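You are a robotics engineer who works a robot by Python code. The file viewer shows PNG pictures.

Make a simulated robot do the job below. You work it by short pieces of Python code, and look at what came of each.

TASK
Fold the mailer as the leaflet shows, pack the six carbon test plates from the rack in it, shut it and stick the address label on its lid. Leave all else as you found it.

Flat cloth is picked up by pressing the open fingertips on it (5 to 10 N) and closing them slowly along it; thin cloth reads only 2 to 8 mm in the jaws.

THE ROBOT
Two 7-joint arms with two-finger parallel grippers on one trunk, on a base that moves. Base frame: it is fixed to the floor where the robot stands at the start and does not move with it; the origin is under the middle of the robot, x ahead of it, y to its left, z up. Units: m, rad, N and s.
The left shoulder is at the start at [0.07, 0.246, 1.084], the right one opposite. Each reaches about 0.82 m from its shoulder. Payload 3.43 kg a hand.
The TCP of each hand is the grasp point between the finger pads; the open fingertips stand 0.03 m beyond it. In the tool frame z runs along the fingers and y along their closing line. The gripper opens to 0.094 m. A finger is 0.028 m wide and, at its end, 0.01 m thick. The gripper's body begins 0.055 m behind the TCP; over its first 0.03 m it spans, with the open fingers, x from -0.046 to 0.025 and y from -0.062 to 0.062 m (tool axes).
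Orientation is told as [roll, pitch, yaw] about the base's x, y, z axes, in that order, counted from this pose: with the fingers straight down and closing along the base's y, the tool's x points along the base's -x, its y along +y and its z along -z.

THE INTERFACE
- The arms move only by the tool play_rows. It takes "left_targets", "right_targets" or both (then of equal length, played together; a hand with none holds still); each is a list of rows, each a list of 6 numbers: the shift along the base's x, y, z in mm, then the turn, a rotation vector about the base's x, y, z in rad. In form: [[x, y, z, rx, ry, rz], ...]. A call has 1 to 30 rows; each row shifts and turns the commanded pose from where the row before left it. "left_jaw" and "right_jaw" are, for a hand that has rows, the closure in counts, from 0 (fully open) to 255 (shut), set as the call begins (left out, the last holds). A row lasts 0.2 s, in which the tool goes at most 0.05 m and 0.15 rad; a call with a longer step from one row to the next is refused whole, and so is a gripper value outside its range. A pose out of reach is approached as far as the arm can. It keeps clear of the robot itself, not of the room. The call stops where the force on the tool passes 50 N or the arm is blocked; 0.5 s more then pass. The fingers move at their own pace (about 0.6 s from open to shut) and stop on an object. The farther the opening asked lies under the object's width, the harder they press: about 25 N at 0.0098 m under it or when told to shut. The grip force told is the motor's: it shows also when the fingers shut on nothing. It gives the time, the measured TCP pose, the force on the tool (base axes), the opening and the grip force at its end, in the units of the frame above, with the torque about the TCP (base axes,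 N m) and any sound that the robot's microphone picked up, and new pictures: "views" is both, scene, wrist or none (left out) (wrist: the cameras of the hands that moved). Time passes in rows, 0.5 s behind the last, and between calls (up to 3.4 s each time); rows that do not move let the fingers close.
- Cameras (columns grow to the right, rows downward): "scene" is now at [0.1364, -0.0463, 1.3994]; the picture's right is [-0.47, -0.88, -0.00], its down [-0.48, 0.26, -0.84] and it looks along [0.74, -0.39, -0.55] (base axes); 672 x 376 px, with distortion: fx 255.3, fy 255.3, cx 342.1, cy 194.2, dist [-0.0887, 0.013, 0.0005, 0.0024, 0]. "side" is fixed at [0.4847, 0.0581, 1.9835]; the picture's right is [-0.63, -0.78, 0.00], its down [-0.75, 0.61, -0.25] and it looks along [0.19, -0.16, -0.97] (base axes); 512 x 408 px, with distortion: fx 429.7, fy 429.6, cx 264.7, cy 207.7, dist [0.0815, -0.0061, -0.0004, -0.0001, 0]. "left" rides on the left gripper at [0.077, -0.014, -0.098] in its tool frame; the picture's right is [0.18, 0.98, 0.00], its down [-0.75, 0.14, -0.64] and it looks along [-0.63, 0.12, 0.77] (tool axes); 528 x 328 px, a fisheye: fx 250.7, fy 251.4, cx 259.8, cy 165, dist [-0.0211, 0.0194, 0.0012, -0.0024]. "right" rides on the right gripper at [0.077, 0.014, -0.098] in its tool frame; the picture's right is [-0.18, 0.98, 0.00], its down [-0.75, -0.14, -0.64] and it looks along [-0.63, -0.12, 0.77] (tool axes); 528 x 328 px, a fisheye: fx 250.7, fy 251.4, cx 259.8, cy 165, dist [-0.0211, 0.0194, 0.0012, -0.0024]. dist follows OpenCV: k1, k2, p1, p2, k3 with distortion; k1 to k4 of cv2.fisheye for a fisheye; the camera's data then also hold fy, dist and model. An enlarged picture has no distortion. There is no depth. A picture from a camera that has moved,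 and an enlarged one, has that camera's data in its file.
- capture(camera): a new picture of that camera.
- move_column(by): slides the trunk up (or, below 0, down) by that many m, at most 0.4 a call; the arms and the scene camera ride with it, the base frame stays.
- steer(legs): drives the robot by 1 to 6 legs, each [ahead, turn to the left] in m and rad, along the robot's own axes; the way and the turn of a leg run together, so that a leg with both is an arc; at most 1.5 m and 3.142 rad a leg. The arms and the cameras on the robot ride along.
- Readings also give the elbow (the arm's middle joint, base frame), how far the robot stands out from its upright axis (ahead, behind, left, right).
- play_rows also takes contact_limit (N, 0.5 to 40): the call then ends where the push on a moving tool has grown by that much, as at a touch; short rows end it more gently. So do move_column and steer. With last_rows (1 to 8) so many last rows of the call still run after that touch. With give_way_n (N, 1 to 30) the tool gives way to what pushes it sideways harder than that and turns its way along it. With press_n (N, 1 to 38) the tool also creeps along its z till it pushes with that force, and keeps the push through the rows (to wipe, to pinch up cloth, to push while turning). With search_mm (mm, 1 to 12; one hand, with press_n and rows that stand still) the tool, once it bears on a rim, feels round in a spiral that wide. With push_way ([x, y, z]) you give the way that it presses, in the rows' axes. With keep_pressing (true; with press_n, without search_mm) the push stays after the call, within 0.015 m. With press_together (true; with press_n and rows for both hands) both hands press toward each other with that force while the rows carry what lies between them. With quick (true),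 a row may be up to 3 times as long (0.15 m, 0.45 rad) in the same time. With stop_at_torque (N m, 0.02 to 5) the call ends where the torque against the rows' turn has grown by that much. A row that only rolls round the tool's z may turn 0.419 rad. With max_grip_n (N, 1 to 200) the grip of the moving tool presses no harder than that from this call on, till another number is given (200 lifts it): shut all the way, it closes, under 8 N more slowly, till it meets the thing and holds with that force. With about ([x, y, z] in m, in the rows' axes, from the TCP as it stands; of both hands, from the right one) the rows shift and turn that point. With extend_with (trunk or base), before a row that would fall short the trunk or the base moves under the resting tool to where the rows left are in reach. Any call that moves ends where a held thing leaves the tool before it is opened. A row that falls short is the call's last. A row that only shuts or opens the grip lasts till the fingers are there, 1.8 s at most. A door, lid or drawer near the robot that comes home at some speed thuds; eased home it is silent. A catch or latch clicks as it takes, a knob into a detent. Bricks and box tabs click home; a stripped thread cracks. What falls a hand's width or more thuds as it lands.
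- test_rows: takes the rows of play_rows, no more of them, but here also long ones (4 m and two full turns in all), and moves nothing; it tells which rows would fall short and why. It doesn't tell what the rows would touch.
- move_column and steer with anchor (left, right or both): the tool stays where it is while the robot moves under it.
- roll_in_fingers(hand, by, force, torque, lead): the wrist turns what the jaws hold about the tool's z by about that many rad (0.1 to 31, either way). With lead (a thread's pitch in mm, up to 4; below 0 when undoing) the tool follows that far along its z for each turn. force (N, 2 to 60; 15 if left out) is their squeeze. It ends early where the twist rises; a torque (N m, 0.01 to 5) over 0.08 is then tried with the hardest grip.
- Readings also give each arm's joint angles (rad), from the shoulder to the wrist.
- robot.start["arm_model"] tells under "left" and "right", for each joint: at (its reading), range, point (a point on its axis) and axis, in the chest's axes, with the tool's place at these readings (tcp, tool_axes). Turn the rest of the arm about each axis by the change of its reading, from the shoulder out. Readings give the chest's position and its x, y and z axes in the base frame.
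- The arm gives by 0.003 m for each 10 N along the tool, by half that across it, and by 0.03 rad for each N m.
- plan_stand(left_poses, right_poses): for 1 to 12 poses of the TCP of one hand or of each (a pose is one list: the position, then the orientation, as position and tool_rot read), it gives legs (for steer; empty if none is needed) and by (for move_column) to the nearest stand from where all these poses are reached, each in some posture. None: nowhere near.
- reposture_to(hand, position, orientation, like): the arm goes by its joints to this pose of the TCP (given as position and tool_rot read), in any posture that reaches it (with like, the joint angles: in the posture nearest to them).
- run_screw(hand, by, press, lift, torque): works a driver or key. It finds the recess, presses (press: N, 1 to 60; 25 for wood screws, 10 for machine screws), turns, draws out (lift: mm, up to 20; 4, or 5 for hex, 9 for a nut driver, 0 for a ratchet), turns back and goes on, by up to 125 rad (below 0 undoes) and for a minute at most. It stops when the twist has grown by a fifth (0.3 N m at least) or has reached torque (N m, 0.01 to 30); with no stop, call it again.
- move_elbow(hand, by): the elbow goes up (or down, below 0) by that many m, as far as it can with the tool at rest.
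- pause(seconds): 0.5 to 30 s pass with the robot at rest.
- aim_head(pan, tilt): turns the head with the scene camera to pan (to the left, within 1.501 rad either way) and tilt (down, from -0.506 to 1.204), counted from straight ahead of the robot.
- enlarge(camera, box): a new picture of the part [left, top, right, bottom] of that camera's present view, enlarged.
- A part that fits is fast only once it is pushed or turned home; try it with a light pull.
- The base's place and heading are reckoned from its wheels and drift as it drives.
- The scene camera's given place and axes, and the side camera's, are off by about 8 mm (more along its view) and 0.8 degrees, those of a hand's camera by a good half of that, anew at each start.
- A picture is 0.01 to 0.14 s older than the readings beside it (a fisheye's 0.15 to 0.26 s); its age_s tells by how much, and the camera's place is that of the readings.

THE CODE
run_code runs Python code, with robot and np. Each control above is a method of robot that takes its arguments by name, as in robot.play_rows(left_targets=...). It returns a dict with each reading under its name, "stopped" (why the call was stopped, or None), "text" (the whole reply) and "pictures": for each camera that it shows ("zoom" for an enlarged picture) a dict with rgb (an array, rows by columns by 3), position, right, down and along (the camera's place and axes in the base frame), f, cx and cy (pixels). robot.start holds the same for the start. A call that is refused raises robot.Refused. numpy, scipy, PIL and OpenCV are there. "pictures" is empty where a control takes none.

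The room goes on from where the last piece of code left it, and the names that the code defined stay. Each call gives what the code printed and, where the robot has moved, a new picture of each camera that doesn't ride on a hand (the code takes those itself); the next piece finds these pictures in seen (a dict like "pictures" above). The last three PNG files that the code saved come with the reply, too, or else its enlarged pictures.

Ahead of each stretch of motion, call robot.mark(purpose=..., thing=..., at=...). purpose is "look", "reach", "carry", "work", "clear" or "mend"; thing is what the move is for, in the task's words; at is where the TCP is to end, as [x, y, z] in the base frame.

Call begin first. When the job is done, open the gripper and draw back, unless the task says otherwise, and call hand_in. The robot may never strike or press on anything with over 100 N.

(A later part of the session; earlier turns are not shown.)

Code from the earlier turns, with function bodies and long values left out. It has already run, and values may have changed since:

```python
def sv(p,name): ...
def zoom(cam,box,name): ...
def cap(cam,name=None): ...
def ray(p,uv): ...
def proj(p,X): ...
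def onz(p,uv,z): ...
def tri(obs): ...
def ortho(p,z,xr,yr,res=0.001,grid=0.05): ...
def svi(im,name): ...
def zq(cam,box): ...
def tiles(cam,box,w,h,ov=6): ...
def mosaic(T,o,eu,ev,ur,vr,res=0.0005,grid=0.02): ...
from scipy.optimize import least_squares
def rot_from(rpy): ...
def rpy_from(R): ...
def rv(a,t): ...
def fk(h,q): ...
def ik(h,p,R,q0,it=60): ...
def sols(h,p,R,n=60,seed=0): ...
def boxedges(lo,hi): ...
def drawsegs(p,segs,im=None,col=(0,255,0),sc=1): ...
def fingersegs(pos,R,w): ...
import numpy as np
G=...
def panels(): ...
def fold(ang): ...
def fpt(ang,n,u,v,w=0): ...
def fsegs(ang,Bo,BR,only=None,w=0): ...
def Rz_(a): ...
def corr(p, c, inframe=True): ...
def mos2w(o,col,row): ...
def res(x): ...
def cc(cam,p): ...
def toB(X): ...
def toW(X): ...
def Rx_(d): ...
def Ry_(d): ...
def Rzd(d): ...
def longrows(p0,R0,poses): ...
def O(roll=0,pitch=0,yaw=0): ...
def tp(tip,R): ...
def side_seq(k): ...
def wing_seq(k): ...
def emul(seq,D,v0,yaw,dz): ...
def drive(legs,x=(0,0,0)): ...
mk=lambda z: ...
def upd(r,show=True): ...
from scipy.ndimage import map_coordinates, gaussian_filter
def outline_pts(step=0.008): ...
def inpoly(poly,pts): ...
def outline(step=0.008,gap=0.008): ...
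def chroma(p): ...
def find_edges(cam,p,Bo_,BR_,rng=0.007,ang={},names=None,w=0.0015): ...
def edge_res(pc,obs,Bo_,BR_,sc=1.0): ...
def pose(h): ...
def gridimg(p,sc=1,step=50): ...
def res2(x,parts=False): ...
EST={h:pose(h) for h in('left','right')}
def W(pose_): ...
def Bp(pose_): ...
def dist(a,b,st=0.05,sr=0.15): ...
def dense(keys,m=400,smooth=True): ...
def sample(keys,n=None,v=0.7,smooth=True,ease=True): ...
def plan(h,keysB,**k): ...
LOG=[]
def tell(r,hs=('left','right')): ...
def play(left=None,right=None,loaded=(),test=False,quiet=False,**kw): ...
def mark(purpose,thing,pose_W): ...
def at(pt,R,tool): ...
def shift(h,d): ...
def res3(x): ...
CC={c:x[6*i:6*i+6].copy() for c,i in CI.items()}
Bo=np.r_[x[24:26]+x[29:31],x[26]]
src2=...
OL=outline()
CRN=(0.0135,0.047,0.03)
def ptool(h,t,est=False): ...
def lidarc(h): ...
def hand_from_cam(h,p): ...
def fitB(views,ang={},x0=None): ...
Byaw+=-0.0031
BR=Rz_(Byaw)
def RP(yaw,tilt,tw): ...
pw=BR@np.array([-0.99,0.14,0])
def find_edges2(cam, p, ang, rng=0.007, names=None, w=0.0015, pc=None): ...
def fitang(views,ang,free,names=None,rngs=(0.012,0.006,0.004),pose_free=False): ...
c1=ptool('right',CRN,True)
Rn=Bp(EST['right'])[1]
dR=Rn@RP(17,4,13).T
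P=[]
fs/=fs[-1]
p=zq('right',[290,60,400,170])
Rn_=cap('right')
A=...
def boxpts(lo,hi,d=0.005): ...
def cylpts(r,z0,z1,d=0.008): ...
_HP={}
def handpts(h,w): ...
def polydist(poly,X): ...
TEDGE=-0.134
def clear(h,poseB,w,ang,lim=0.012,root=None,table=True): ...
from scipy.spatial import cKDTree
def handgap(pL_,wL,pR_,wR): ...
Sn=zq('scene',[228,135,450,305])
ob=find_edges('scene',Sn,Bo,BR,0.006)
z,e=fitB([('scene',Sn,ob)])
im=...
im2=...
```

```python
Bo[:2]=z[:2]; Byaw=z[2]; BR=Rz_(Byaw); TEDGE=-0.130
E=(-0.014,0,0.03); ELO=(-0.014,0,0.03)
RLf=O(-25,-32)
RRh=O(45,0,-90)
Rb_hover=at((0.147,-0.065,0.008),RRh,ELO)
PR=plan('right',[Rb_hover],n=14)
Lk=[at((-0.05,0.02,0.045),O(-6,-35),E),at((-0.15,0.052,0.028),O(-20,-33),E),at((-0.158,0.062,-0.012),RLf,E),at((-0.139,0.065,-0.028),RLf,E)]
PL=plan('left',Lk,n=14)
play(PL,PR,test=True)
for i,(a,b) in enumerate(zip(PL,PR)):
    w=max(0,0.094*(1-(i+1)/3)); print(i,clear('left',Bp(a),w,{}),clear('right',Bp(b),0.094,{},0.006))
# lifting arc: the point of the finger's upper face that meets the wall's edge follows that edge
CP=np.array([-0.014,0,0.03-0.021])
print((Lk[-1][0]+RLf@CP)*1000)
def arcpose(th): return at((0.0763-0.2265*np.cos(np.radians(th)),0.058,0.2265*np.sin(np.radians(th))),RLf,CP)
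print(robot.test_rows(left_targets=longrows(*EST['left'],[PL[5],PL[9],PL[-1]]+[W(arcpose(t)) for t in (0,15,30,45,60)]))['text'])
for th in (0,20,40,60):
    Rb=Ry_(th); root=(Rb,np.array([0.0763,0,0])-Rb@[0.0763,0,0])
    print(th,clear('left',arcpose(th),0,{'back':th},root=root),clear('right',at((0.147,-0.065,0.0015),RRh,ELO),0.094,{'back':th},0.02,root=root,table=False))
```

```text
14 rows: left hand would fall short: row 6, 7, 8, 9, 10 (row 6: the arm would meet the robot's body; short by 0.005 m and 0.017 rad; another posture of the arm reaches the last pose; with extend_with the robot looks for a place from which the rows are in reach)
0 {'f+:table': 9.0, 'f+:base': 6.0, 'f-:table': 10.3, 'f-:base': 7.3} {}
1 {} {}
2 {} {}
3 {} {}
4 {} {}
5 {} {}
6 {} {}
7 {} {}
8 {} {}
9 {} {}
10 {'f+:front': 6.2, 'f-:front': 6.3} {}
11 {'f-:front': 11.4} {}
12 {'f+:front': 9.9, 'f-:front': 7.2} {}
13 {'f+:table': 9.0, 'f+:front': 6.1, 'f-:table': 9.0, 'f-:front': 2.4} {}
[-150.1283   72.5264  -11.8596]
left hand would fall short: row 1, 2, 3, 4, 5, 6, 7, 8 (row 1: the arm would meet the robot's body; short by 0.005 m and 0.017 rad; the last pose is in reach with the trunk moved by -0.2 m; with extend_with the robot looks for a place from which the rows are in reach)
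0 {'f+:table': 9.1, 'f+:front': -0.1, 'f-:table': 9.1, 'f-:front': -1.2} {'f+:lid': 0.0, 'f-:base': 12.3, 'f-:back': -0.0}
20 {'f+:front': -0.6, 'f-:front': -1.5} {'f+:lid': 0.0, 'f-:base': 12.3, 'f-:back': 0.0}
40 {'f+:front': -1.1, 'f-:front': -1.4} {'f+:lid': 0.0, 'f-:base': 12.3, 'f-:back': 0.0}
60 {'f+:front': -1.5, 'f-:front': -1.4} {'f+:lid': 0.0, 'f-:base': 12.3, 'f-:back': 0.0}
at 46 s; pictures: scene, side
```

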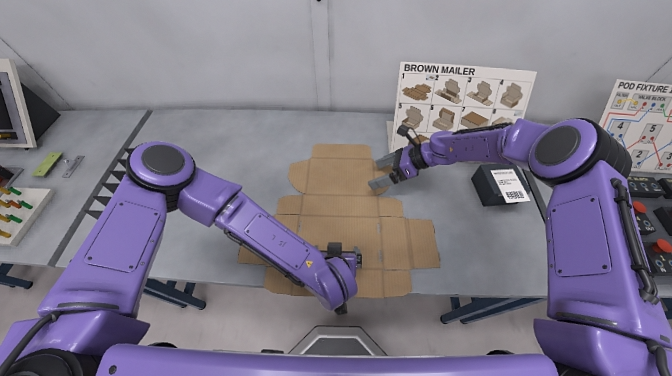

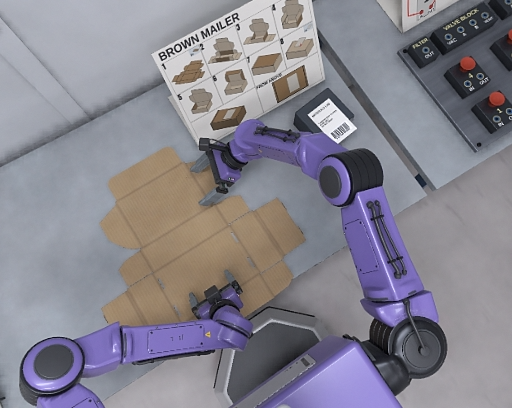

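```python
def back(seq,d): return [(p+BR@[d,0,0],R) for p,R in seq]
for d in (0.07,0.09):
    seqL=[W(k) for k in Lk[1:]]+[W(arcpose(t)) for t in (0,15,30,45,60,30,5)]+[W(q) for q in [tp((-0.04,0.06,0.05),RLf),tp((0.05,0.2,0.1),O(-60)),tp((0.16,0.1,0.06),O(-55,20)),tp((0.04,0.1,0.06),O(-55,20))]+side_seq(1)]
    print(d,robot.test_rows(left_targets=longrows(*EST['left'],back(seqL,d)))['text'])
    seqR=[W(Rb_hover),W(tp((0.03,-0.04,0.06),O(40,25,-90))),W(tp((0.015,-0.04,0.008),O(35,0,-90)))]
    print(d,robot.test_rows(right_targets=longrows(*EST['right'],back(seqR,d)))['text'])
```

```text
0.07 left hand would fall short: row 6, 7, 9, 13, 14 (row 6: joint 4 at its end (1 is at the shoulder); short by 0.021 m and 0.0 rad; another posture of the arm reaches the last pose; with extend_with the robot looks for a place from which the rows are in reach)
0.07 every row is in reach
0.09 left hand would fall short: row 13, 14 (row 13: the arm is stretched; short by 0.066 m and 0.14 rad; another posture of the arm reaches the last pose; with extend_with the robot looks for a place from which the rows are in reach)
0.09 every row is in reach
at 46 s; pictures: scene, side
```

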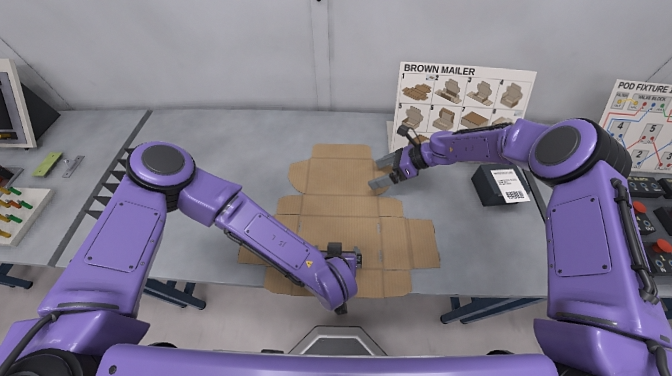

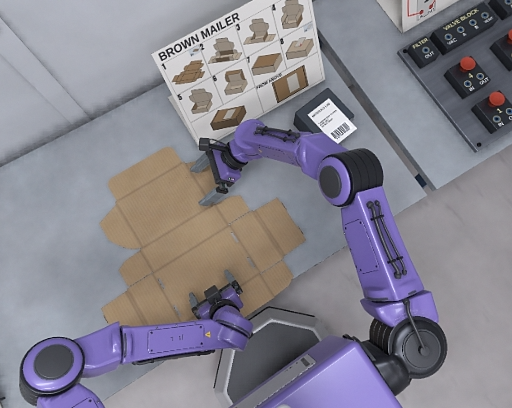

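```python
EST['left']=pose('left')
t=shift('left',(-0.005,0.008,0.028))
mark('mend','mailer',shift('left',(-0.095,0.008,0.028)))
play(left=sample([EST['left'],t],n=3),quiet=True)
r=upd(robot.steer(legs=[[-0.09,0.0]]),False); tell(r); print(r['robot x, y, heading'])
EST={h:pose(h) for h in('left','right')}
Sn=zq('scene',[235,110,450,280]); Rn_=cap('right'); Ln_=cap('left')
V=[(c,p,find_edges(c,p,Bo,BR,0.006)) for c,p in (('scene',Sn),('right',Rn_),('left',Ln_))]
for v in V:
    z,e=fitB([v]); print(v[0],len(v[2]),z-[Bo[0],Bo[1],Byaw],e)
z,e=fitB(V); print(z-[Bo[0],Bo[1],Byaw],e)
```

```text
t 48.5 stopped: None
left tip [-124.9   15.6   29.6] rpy [ -0.1 -35.1   0.2] F [-0.4  0.4 -0.7] T [0.05 0.   0.01] w 0.0939 g 0.0 q [ 1.59  0.22  1.    2.22 -1.92 -1.76  2.77] el [-0.14  0.29  0.37]
right tip [ 112.8 -102.3   42.3] rpy [ -17.3   46.8 -119.3] F [ 0.1  0.2 -0.4] T [0.03 0.03 0.04] w 0.0942 g 0.1 q [ 1.81  0.31  0.36  1.19  0.86 -0.95  1.54] el [-0.15 -0.32  0.41]
[0.1709, 0.1627, -0.089]
scene 116 [-0.0006  0.0005  0.    ] 0.1445059437595944
right 34 [ 0.0001  0.0015 -0.0008] 0.6542985481622354
left 77 [-0.0019  0.002  -0.0017] 0.159085714883489
[-0.0008  0.0007  0.0001] 0.29949481462240857
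at 48 s; pictures: scene, side, 154_zoom.png
```

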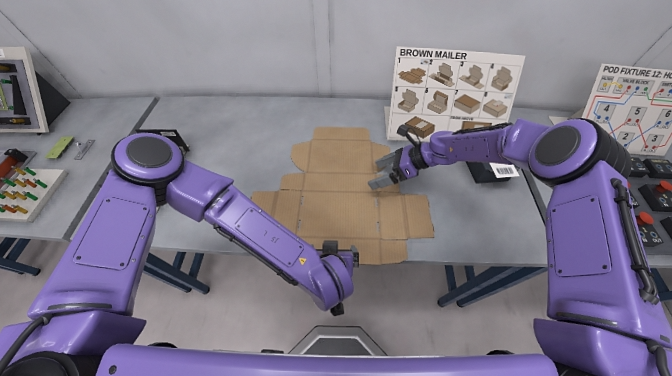

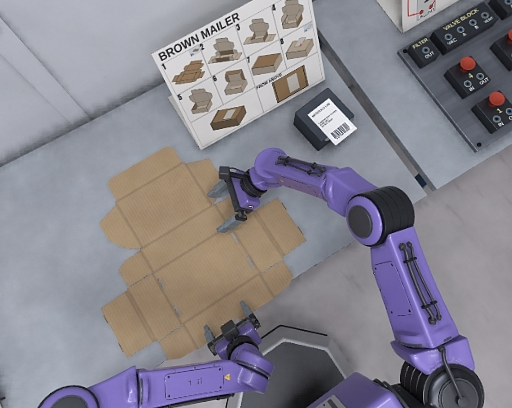

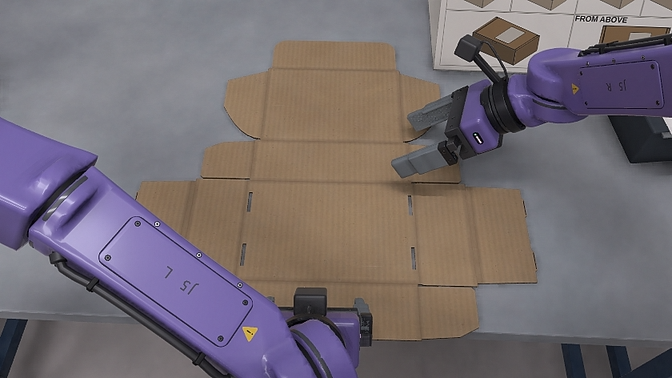

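```python
Bo[:2]=z[:2]; Byaw=z[2]; BR=Rz_(Byaw)
Rb_hover=at((0.147,-0.065,0.006),RRh,ELO)
PR=plan('right',[Rb_hover],n=9)
PL=plan('left',[at((-0.156,0.045,0.02),O(-16,-33),E),at((-0.158,0.062,-0.012),RLf,E),at((-0.140,0.065,-0.029),RLf,E)],n=9)
play(PL,PR,test=True)
for i,(a,b) in enumerate(zip(PL,PR)):
    w=max(0,0.094*(1-(i+1)/3)); print(i,clear('left',Bp(a),w,{}),clear('right',Bp(b),0.094,{},0.004))
mark('reach','mailer',PL[-1])
play(PL,PR,left_jaw=252)
mark('work','mailer back wall',shift('right',(0,0,-0.005)))
t=shift('right',(0,0,-0.003))
play(right=[t]*7,press_n=16,push_way=[0,0,-1],keep_pressing=True)
cap('left','z1.png'); sv(zq('scene',[235,130,450,280]),'z2.png')
```

```text
9 rows: every row is in reach
0 {} {}
1 {} {}
2 {} {}
3 {} {}
4 {} {}
5 {'f+:front': 7.0, 'f-:front': 8.7} {}
6 {'f+:front': 11.5, 'f-:front': 9.1} {}
7 {'f+:front': 11.0, 'f-:front': 8.6} {}
8 {'f+:table': 10.0, 'f+:front': 7.5, 'f-:table': 10.0, 'f-:front': 3.8} {}
left err mm [-2.4  0.2  0.5] [ 0.05 -0.05  0.23]
right err mm [-1.7  0.9  2. ] [-0.14 -0.24  0.37]
t 50.8 stopped: None
left tip [-154.2   62.1  -35.3] rpy [-28.8 -28.8  15. ] F [ 0.6 -0.2 -0.3] T [ 0.03 -0.03 -0.01] w 0.0 g 19.5 q [ 1.32  0.73  0.84  2.31 -2.86 -1.22  2.72] el [-0.21  0.42  0.3 ]
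right tip [145.3 -54.2  17.8] rpy [  0.3  44.9 -89.4] F [ 0.6  0.3 -0.1] T [ 0.01  0.01 -0.03] w 0.0942 g 0.0 q [ 1.58  0.1   0.39  0.72  0.79 -1.14  1.51] el [-0.13 -0.26  0.35]
  > left joints allow a turn about the tool's z of: [2.793, -1.745]
  > right joints allow a turn about the tool's z of: [1.571, -4.887]
t 52.3 stopped: None
left tip [-154.5   63.   -34.3] rpy [-28.8 -28.9  15. ] F [-0.1  0.5 -1.4] T [-0.02 -0.04  0.01] w 0.0 g 19.3 q [ 1.32  0.73  0.84  2.31 -2.86 -1.22  2.72] el [-0.21  0.42  0.3 ]
right tip [145.7 -55.9  12.3] rpy [  0.1  45.7 -89.9] F [-0.5  0.1 15.7] T [0.17 0.28 0.04] w 0.0942 g 0.0 q [ 1.53  0.09  0.4   0.65  0.8  -1.18  1.52] el [-0.14 -0.26  0.34]
  > right joints allow a turn about the tool's z of: [1.571, -4.712]
at 52 s; pictures: scene, side, z1.png, z2.png
```

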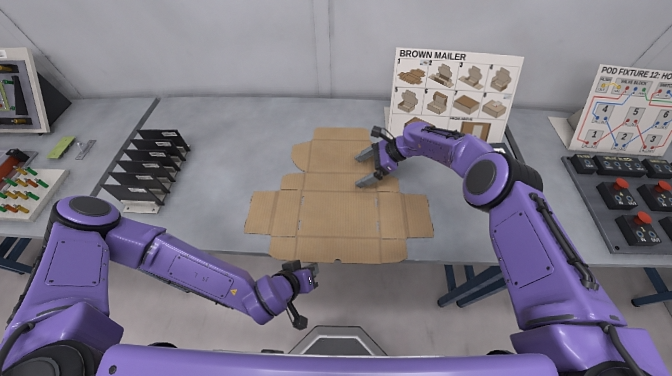

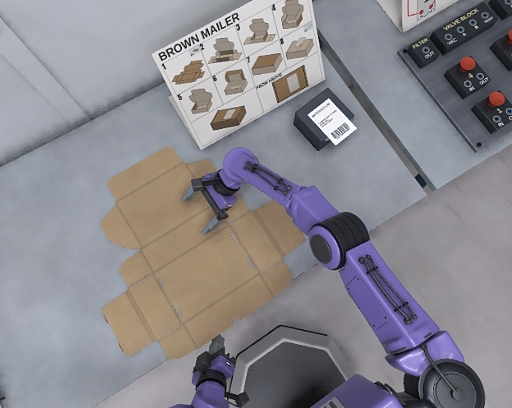

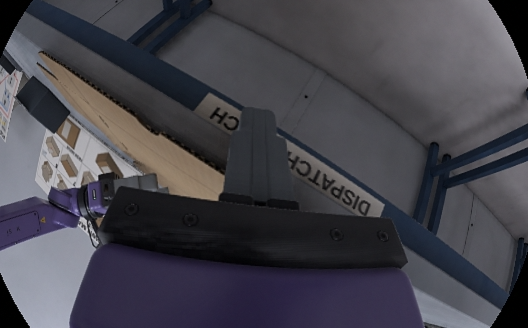

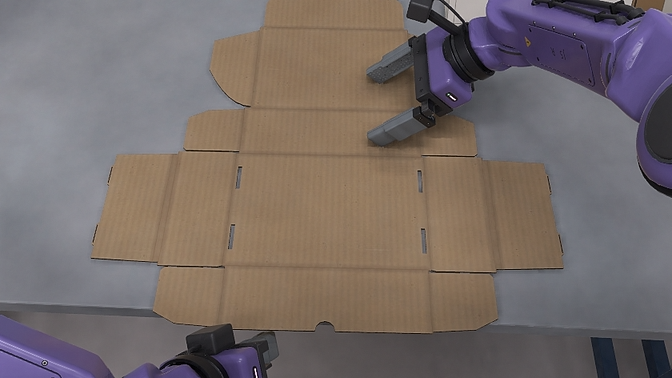

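```python
RackS=zq('scene',[95,118,200,222]); sv(RackS,'z3.png'); RackS_B=(Bo.copy(),Byaw)
CP=np.array([-0.014,0,0.03-0.0225])
def arcpose(th,v=0.070): return at((0.0763-0.2270*np.cos(np.radians(th)),v,0.2270*np.sin(np.radians(th))),RLf,CP)
keys=[arcpose(t) for t in np.arange(0,61,5)]
PL=plan('left',keys,n=14); PL+= [PL[-1]]*4
play(PL,test=True)
print(clear('left',arcpose(0),0,{}))
```

```text
18 rows: left hand would fall short: row 7 (row 7: joint 4 at its end (1 is at the shoulder); short by 0.02 m and 0.0 rad; another posture of the arm reaches the last pose; with extend_with the robot looks for a place from which the rows are in reach)
{'f+:table': 8.8, 'f+:front': -0.1, 'f-:table': 8.8, 'f-:front': -1.1}
at 52 s; pictures: scene, side, z3.png
```

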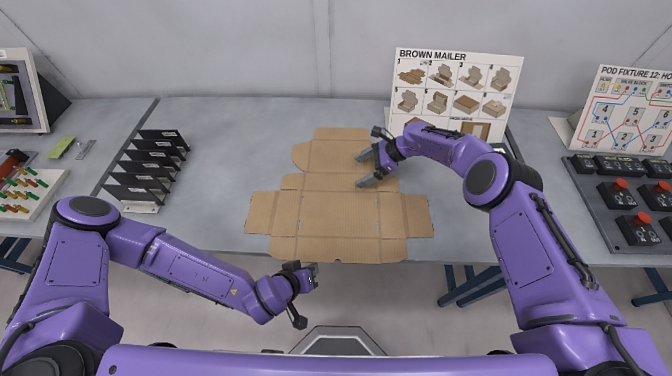

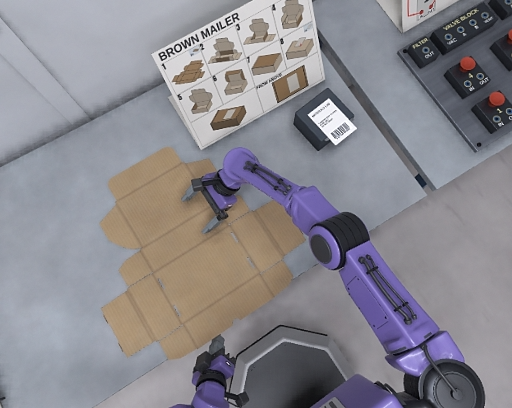

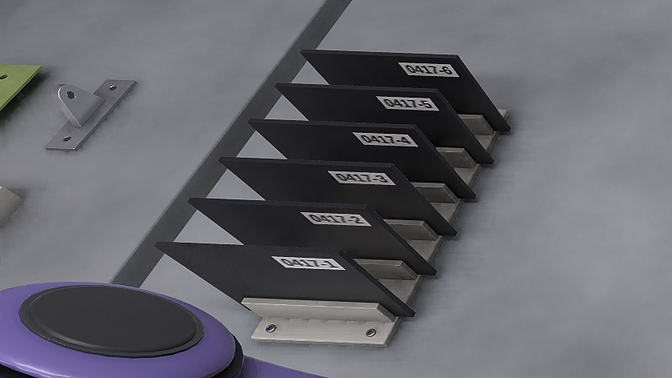

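```python
def arcpose(th,v=0.068):
    f=min(1,th/25); R=O(-25+19*f,-32+2*f)
    return at((0.0763-0.2270*np.cos(np.radians(th)),v,0.2270*np.sin(np.radians(th))),R,CP+[0,-0.004*(1-f),0])
keys=[arcpose(t) for t in np.arange(0,61,5)]
PL=plan('left',keys,n=14); PL+= [PL[-1]]*4
rows=longrows(*EST['left'],PL); tx=robot.test_rows(left_targets=rows)['text']; print(tx)
for th in (0,10,25,60):
    Rb=Ry_(th); root=(Rb,np.array([0.0763,0,0])-Rb@[0.0763,0,0]); print(th,clear('left',arcpose(th),0,{'back':th},root=root))
if tx.startswith('every'):
    mark('work','mailer back wall',PL[-1])
    r=play(PL)
    cap('right','z1.png'); sv(zq('scene',[215,110,470,280]),'z2.png')
```

```text
every row is in reach
0 {'f+:table': 8.8, 'f+:front': 1.0, 'f-:table': 8.8, 'f-:front': -1.5}
10 {'f+:front': 0.0, 'f-:front': -1.4}
25 {'f+:front': -0.3, 'f-:front': -0.6}
60 {'f+:front': -1.5, 'f-:front': -1.5}
left err mm [ 0.2  0.2 -0.9] [-0.06 -0.09 -0.06]
t 56.8 stopped: None
left tip [-37.8  65.4 169.4] rpy [ -7.  -29.9   3.4] F [-1.5 -0.2  0.3] T [-0.03  0.05  0.03] w 0.0 g 19.0 q [ 1.84  0.69  1.26  2.26 -1.61 -1.49  2.14] el [-0.19  0.41  0.43]
right tip [145.6 -55.7  12.5] rpy [  0.   45.7 -90.1] F [ 0.2 -0.1 15.8] T [ 0.18  0.39 -0.02] w 0.0942 g 0.0 q [ 1.54  0.09  0.4   0.66  0.8  -1.18  1.53] el [-0.13 -0.26  0.34]
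  > left joints allow a turn about the tool's z of: [5.061, -0.873]
at 57 s; pictures: scene, side, z1.png, z2.png
```

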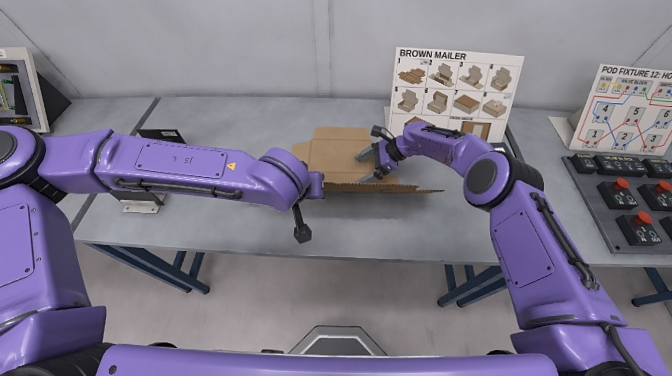

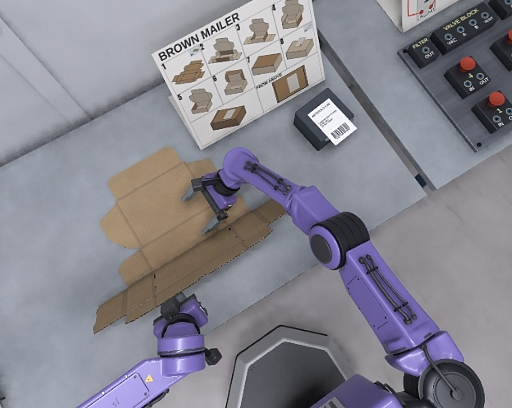

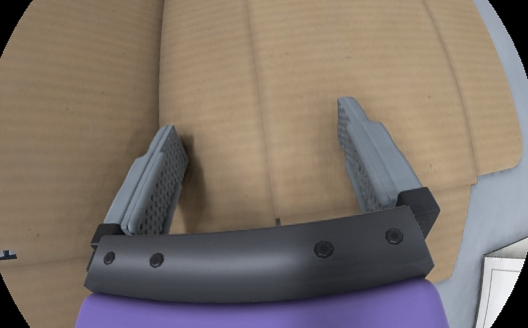

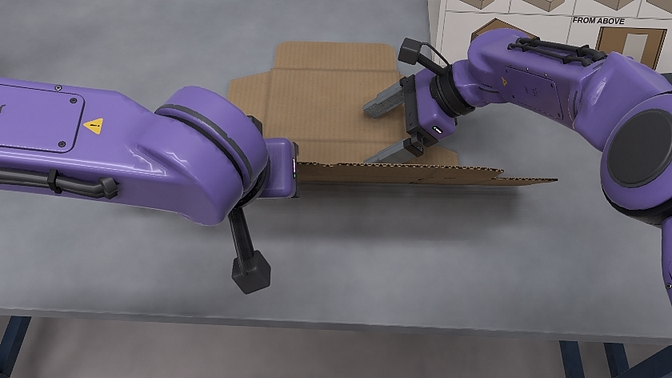

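```python
src3=src2.replace("if d['par'] is None: T[n]=(np.eye(3),np.zeros(3)); continue",
"if d['par'] is None:\n            Rb=Rot.from_euler('y',ang.get('root',0),degrees=True).as_matrix(); c=np.array([0.0763,0,0]); T[n]=(Rb,c-Rb@c); continue")
src3=src3.replace("def panels():\n    g=G; P={}","_PC={}\ndef panels():\n    if _PC: return _PC\n    g=G; P=_PC")
exec(src3); open('blank.py','w').write(src3)
SIDE=np.zeros(3)  # shift x,y and yaw (about the table's middle) that carries the side camera into the reckoned frame
def cc(cam,p):
    q=corr(p,CC[cam])
    if cam=='side':
        Rs=Rz_(SIDE[2]); c=np.array([0.66,0.11,0])
        q['position']=Rs@(q['position']-c)+c+[SIDE[0],SIDE[1],0]
        for k in('right','down','along'): q[k]=Rs@q[k]
    return q
Dn=zq('side',[85,135,315,370])
ob=find_edges('side',Dn,Bo,BR,0.007,names=['tuck','dustL','dustR','beL'])
def f(z):
    SIDE[:]=z; return np.r_[edge_res(cc('side',Dn),ob,Bo,BR),(z-[0,0.003,0.005])/[0.004,0.004,0.003]]
s=least_squares(f,np.zeros(3),loss='soft_l1',x_scale=0.01); SIDE[:]=s.x; print(SIDE,len(ob))
Sn=zq('scene',[215,110,470,280])
A={'root':57,'back':57,'front':9}
svi(drawsegs(cc('side',Dn),fsegs(A,Bo,BR,w=0.0015),sc=2),'z1.png'); svi(drawsegs(cc('scene',Sn),fsegs(A,Bo,BR),sc=2),'z2.png')
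Ln_=cap('left'); svi(drawsegs(cc('left',Ln_),fsegs(A,Bo,BR,w=-0.0015),sc=2),'z3.png')
print([l for l in LOG[-1].split('\n') if 'force' in l])
```

```text
[-0.0005  0.002   0.0074] 65
['left_wrist_force: [-1.5, -0.1, 0.3]', 'left_mean force: [-1.13, 0.07, -0.69]', 'left_grasp_force: 19.0', 'right_wrist_force: [0.2, -0.1, 15.8]', 'right_mean force: [-0.28, 0.29, 15.52]', 'right_grasp_force: 0.0']
at 57 s; pictures: z1.png, z2.png, z3.png
```

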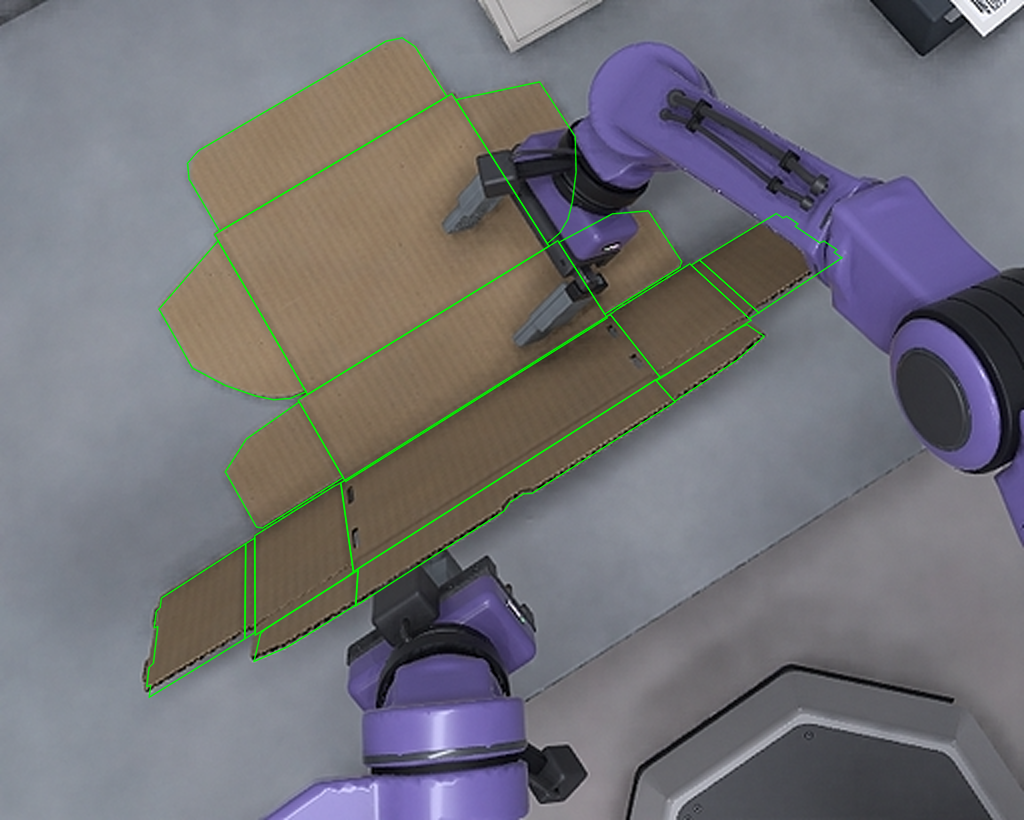

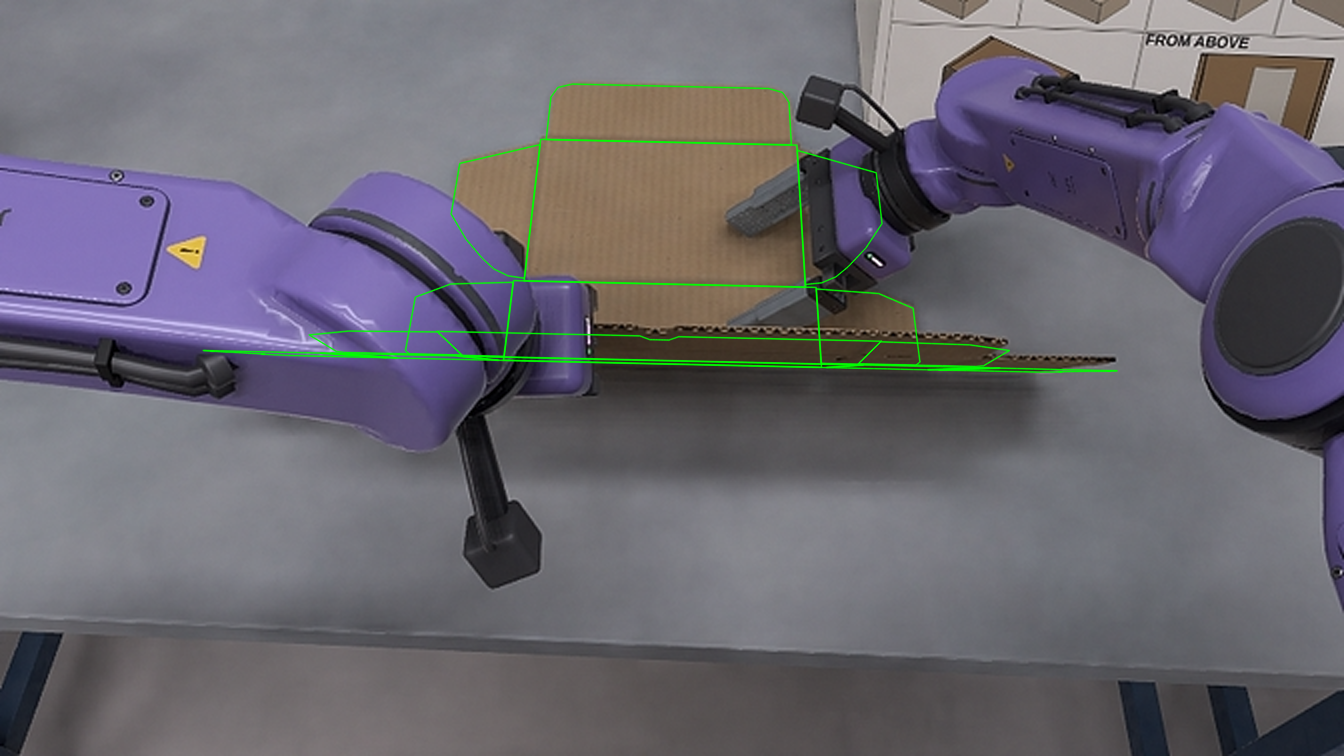

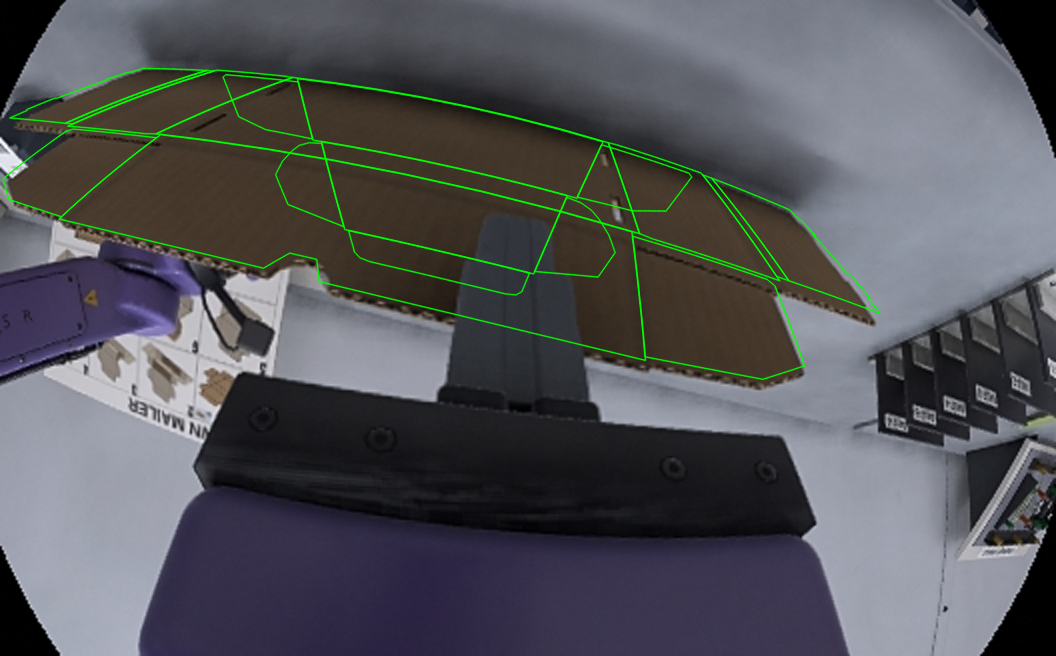

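```python
def arcpose2(th,v=0.068): return at((0.0763-0.2270*np.cos(np.radians(th)),v,0.2270*np.sin(np.radians(th))),O(-6,-30),CP)
PL=plan('left',[arcpose2(t) for t in np.arange(55,19,-5)],n=8)
tx=robot.test_rows(left_targets=longrows(*EST['left'],PL))['text']; print(tx)
if tx.startswith('every'):
    mark('work','mailer back wall',PL[-1]); r=play(PL)
    Sn=zq('scene',[215,110,470,280]); Dn=zq('side',[85,135,315,370])
    A={'root':42,'back':42}
    svi(drawsegs(cc('side',Dn),fsegs(A,Bo,BR,w=0.0015),sc=2),'z1.png'); svi(drawsegs(cc('scene',Sn),fsegs(A,Bo,BR,w=0.0015),sc=2),'z2.png')
```

```text
every row is in reach
left err mm [ 1.4 -1.5  0.7] [-0.14 -0.33 -0.06]
t 58.8 stopped: None
left tip [-136.3   63.7   52.1] rpy [ -7.1 -30.1   3.5] F [ 0.1 -0.5  0.2] T [-0.02 -0.05 -0.02] w 0.0 g 20.1 q [ 1.62  0.57  1.01  2.43 -2.04 -1.59  2.59] el [-0.17  0.38  0.37]
right tip [145.8 -55.9  12.6] rpy [  0.   45.8 -89.9] F [-0.1  0.7 15.1] T [ 0.16  0.35 -0.01] w 0.0942 g 0.1 q [ 1.54  0.09  0.4   0.67  0.8  -1.18  1.53] el [-0.13 -0.26  0.34]
  > left joints allow a turn about the tool's z of: [4.538, -0.524]
at 59 s; pictures: scene, side, z1.png, z2.png
```

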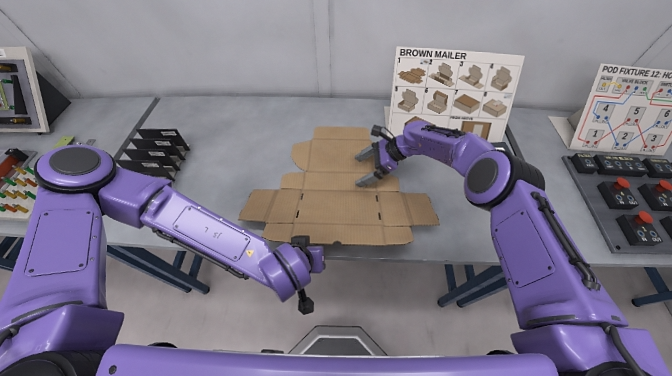

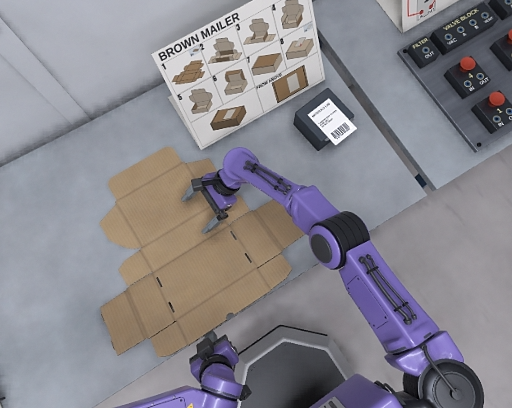

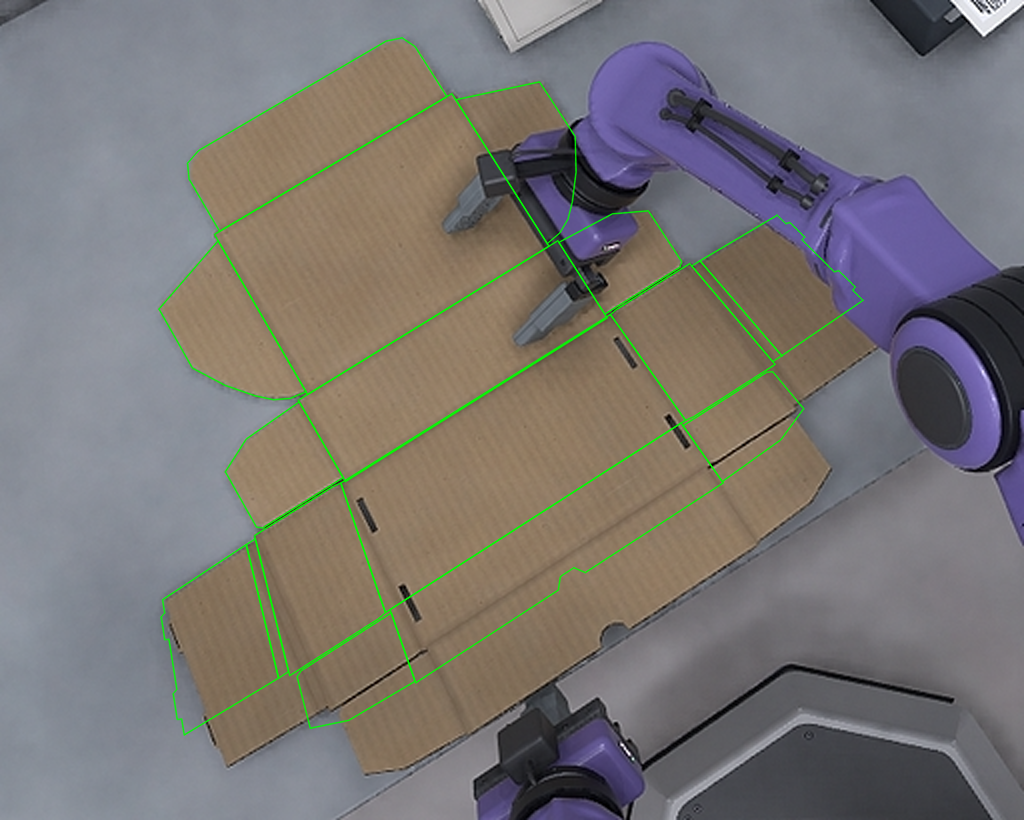

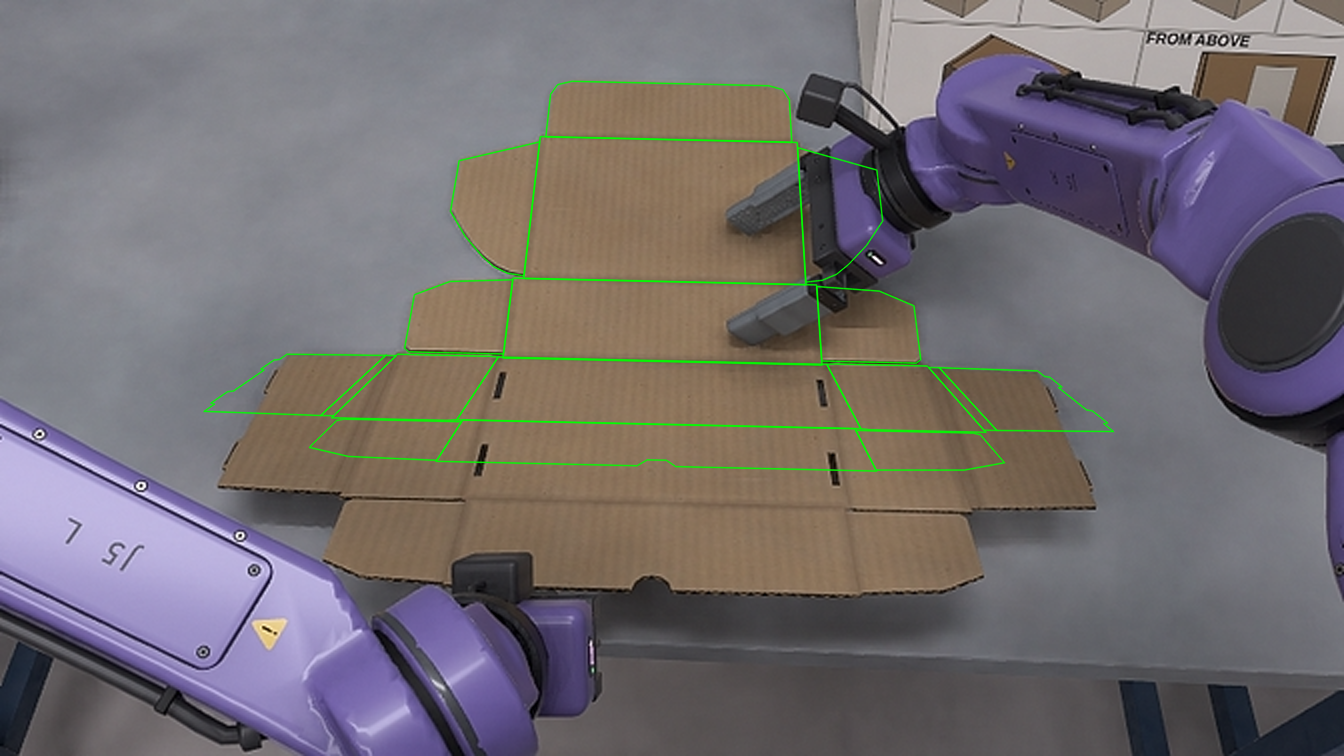

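```python
def fitang(views,ang,free,names=None,rngs=(0.012,0.006,0.004),tie=None):
    ang=dict(ang)
    def full(z):
        a=dict(ang); a.update(zip(free,z))
        if tie: a.update({k:a[v] for k,v in tie.items()})
        return a
    for rng in rngs:
        V=[find_edges2(c,p,ang,rng,names) for c,p in views]
        def f(z):
            P,T=fold(full(z)); r=[]
            for pc,ob in V:
                if ob: r.append(edge_res(pc,[(e,T[n][0]@X+T[n][1],T[n][0]@nn,T[n][0][:,2]) for e,n,X,nn in ob],Bo,BR))
            return np.concatenate(r+[(z-np.array([ang.get(k,0) for k in free]))*0.05])
        s=least_squares(f,[ang.get(k,0) for k in free],loss='soft_l1',f_scale=0.7); ang=full(s.x)
    print({k:round(float(v),1) for k,v in ang.items()},[len(o) for _,o in V],'med',np.median(np.abs(f(s.x))).round(2))
    return ang
A=fitang([('scene',Sn),('side',Dn)],{'root':20,'back':20},['root','front','outL','outR'],names=['front','feL','feR','inL','inR'],tie={'back':'root'})
print(clear('left',Bp(pose('left')),0,A))
svi(drawsegs(cc('scene',Sn),fsegs(A,Bo,BR,w=0.0015),sc=2),'z1.png')
cap('left','z2.png'); sv(zq('side',[195,295,255,345]),'z3.png')
```

```text
{'root': 21.3, 'back': 21.3, 'front': 1.7, 'outL': 0.4, 'outR': 0.1} [76, 74] med 0.31
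{'f+:front': 3.5, 'f-:front': 3.0}
at 59 s; pictures: z1.png, z2.png, z3.png
```

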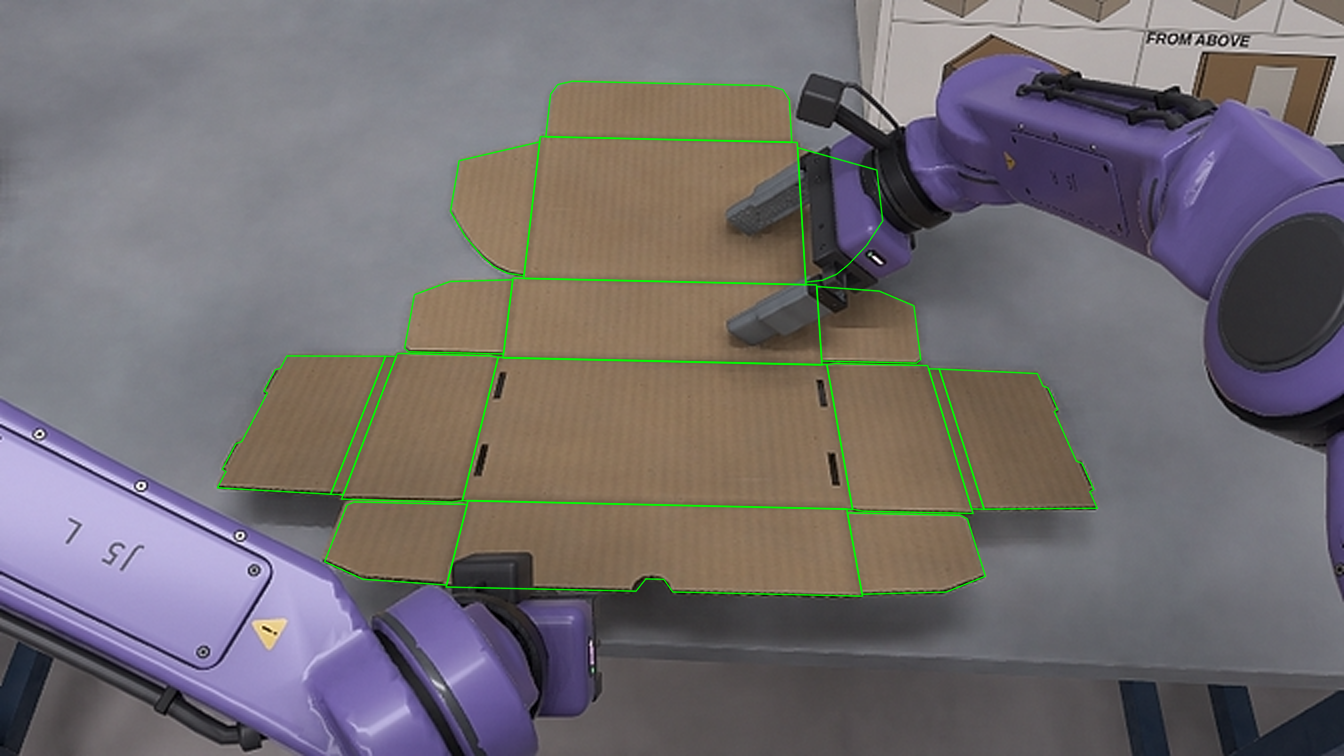

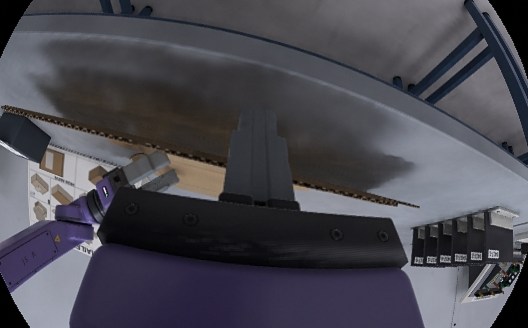

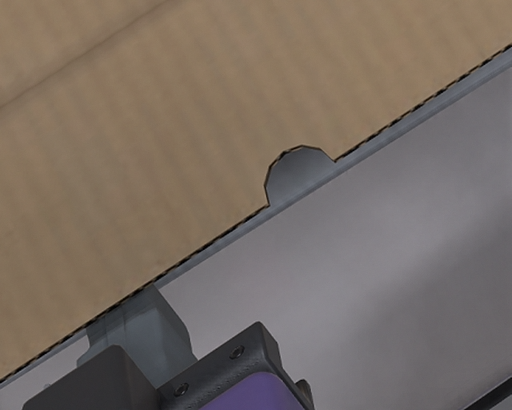

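```python
EH=(0.014,0,0.03)
RLh=O(0,-50)
def basept(th,u=-0.025,v=0.015,lift=0.0): return fpt({'root':th},'base',u,v,0.0015+lift)
PL1=plan('left',[at((-0.148,0.060,0.080),O(-5,-33),E),at((-0.128,0.045,0.120),O(-2,-42),E),at((-0.06,0.025,0.085),RLh,EH),at(basept(21.3,lift=0.006),RLh,EH)],n=11)
for i,a in enumerate(PL1): print(i,clear('left',Bp(a),min(0.094,0.094*(i+1)/3),A))
def fork(lam,s,gap,roll,lean=85,yaw=0,vt=-0.106):
    # right hand from the side; +y finger behind the panel
    l=np.radians(lam); R=Ry_(90-roll)@O(90,0,-90)
    R=Rzd(-yaw)@Rx_(lean-90)@R
    pt=np.array([0.0763+s*np.cos(l),vt,s*np.sin(l)])+(gap+0.0015)*np.array([np.sin(l),0,-np.cos(l)])
    n=np.array([np.sin(l),0,-np.cos(l)])
    xs=min((-0.014,0.014),key=lambda x:(R@[x,0,0])@n)   # pad corner that leads
    p=pt-R@[0,0.047,0.03]; p=p-n*((R@[xs,0,0])@n)
    return (p,R)
DR=0.073
def dragged(q): return (q[0]+[-DR,0,0],q[1])
seq=[fork(20,0.13,0.010,28,72,12,-0.19),fork(20,0.13,0.006,25,84,8),fork(50,0.12,0,52,84,4),fork(90,0.11,0,88,84,0),fork(130,0.11,0,90,84,0),fork(145,0.11,0,90,84,0)]
for q,l in zip(seq,(20,20,50,90,130,145)):
    wr=q[0]-0.19*q[1][:,2]
    print(l,wr.round(3),clear('right',q,0.094,{'back':l}),handgap(at(basept(0),RLh,EH),0.094,q,0.094),clear('left',at(basept(0),RLh,EH),0.094,{'back':l},0.03,table=False))
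print(robot.test_rows(right_targets=longrows(*EST['right'],[W(tp((0.12,-0.15,0.13),O(60,0,-90)))]+[W(dragged(q)) for q in seq]))['text'])
print(robot.test_rows(left_targets=longrows(*EST['left'],PL1+[W(at(basept(0),RLh,EH)),W(dragged(at(basept(0),RLh,EH)))]))['text'])
```

```text
0 {'f+:front': 10.5, 'f-:front': 8.4}
1 {}
2 {}
3 {}
4 {}
5 {}
6 {}
7 {}
8 {}
9 {'f+:base': 11.9, 'f-:base': 11.9}
10 {'f+:base': 6.1, 'f-:base': 6.1, 'cam:front': 5.8}
20 [ 0.141 -0.378  0.14 ] {} 211 {'f+:base': 0.0, 'f-:base': 0.0, 'cam:front': 22.4}
20 [ 0.152 -0.315  0.102] {'f+:lid': 6.0, 'f+:dustR': -1.5} 189 {'f+:base': 0.0, 'f-:base': 0.0, 'cam:front': 22.4}
50 [ 0.103 -0.319  0.142] {'f+:lid': -0.0, 'f+:dustR': -1.5} 139 {'f+:base': 0.0, 'f-:base': 0.0, 'cam:front': 22.4}
90 [ 0.031 -0.325  0.135] {'f+:lid': 0.1, 'f+:dustR': -0.0} 72 {'f+:base': 0.0, 'f-:base': 0.0, 'cam:front': 22.4}
130 [-0.033 -0.325  0.114] {'f+:lid': 0.2, 'f+:dustR': -0.0} 57 {'f+:base': 0.0, 'f-:base': 0.0, 'cam:front': 22.4}
145 [-0.053 -0.325  0.097] {'f+:lid': 0.2, 'f+:dustR': -0.0} 57 {'f+:base': 0.0, 'f+:back': 28.8, 'f+:lid': 20.1, 'f-:base': 0.0, 'f-:back': 28.8, 'f-:lid': 20.1, 'body:lid': -1.4, 'body:tuck': 3.6, 'body:dustL': 28.5, 'wrist:lid': -0.9, 'wrist:tuck': -1.5, 'cam:front': 22.4}
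every row is in reach
every row is in reach
at 59 s; pictures: scene, side
```

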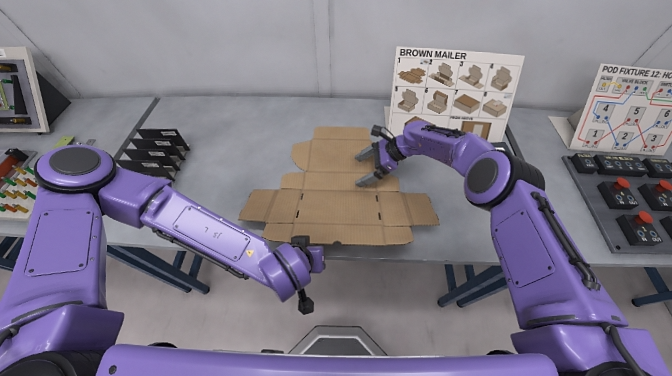

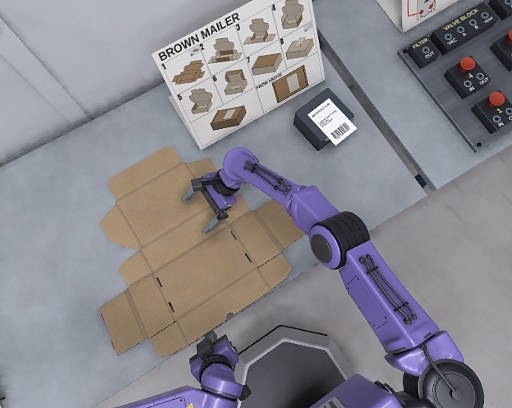

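```python
RLh=O(0,-54)
keys=[at((-0.148,0.060,0.080),O(-5,-33),E),at((-0.128,0.045,0.120),O(-2,-40),E),at((-0.06,0.025,0.088),O(0,-44),EH),at(basept(21.3,lift=0.008),O(0,-45),EH)]
PL=plan('left',keys,n=10)
PL2=sample([PL[-1]]+[W(at(basept(t,lift=0.001),O(0,-54+9*t/21.3),EH)) for t in (18,12,6,1)],n=7)
EST['right']=pose('right')
PR=[EST['right']]*9+plan('right',[tp((0.135,-0.085,0.075),O(47,0,-90)),tp((0.10,-0.175,0.115),O(60,0,-90))],n=8)
PL=PL+PL2
play(PL,PR,test=True)
ths=[21.3]*10+[19,16,12.5,9,5,2,1]
for i in range(9,17):
    a={'root':ths[i],'back':21.3}; print(i,clear('left',Bp(PL[i]),0.094,a,0.008),clear('right',Bp(PR[i]),0.094,a,0.02))
mark('work','mailer',PL[-1])
play(PL,PR,left_jaw=0)
```

```text
17 rows: every row is in reach
9 {'f+:base': 8.0, 'f-:base': 8.0, 'cam:front': 6.7} {'f+:table': 16.0, 'f+:lid': 13.0, 'f-:table': 16.0, 'f-:base': 17.0, 'f-:back': 13.0}
10 {'f+:base': 7.7, 'f-:base': 7.7} {}
11 {'f+:base': 5.3, 'f-:base': 5.3} {}
12 {'f+:base': 4.0, 'f-:base': 4.0} {}
13 {'f+:base': 3.1, 'f-:base': 3.1} {}
14 {'f+:base': 2.9, 'f-:base': 2.9} {}
15 {'f+:base': 2.5, 'f-:base': 2.5} {}
16 {'f+:table': 5.8, 'f+:base': 1.0, 'f-:table': 5.8, 'f-:base': 1.0} {}
left err mm [-1.2  0.9  1.6] [0.1  0.06 0.47]
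right err mm [ 1.   0.6 -9.4] [-0.76 -0.09  0.06]
t 63.4 stopped: None
left tip [-17.9  16.2  17.1] rpy [  0.2 -53.5   0.3] F [ 0.1 -0.4  0.6] T [0.02 0.01 0.01] w 0.0943 g 0.0 q [ 1.46  0.25  0.96  1.96 -2.3  -1.77  2.71] el [-0.14  0.3   0.33]
right tip [ 101.  -174.6  105.3] rpy [  0.2  59.2 -89.8] F [-0.5  0.8 -0.3] T [0.01 0.02 0.01] w 0.0942 g 0.1 q [ 1.84  0.54  0.43  1.14  0.84 -1.33  1.36] el [-0.17 -0.39  0.42]
  > left joints allow a turn about the tool's z of: [2.967, -1.047]
  > right joints allow a turn about the tool's z of: [1.745, -4.887]
at 63 s; pictures: scene, side
```

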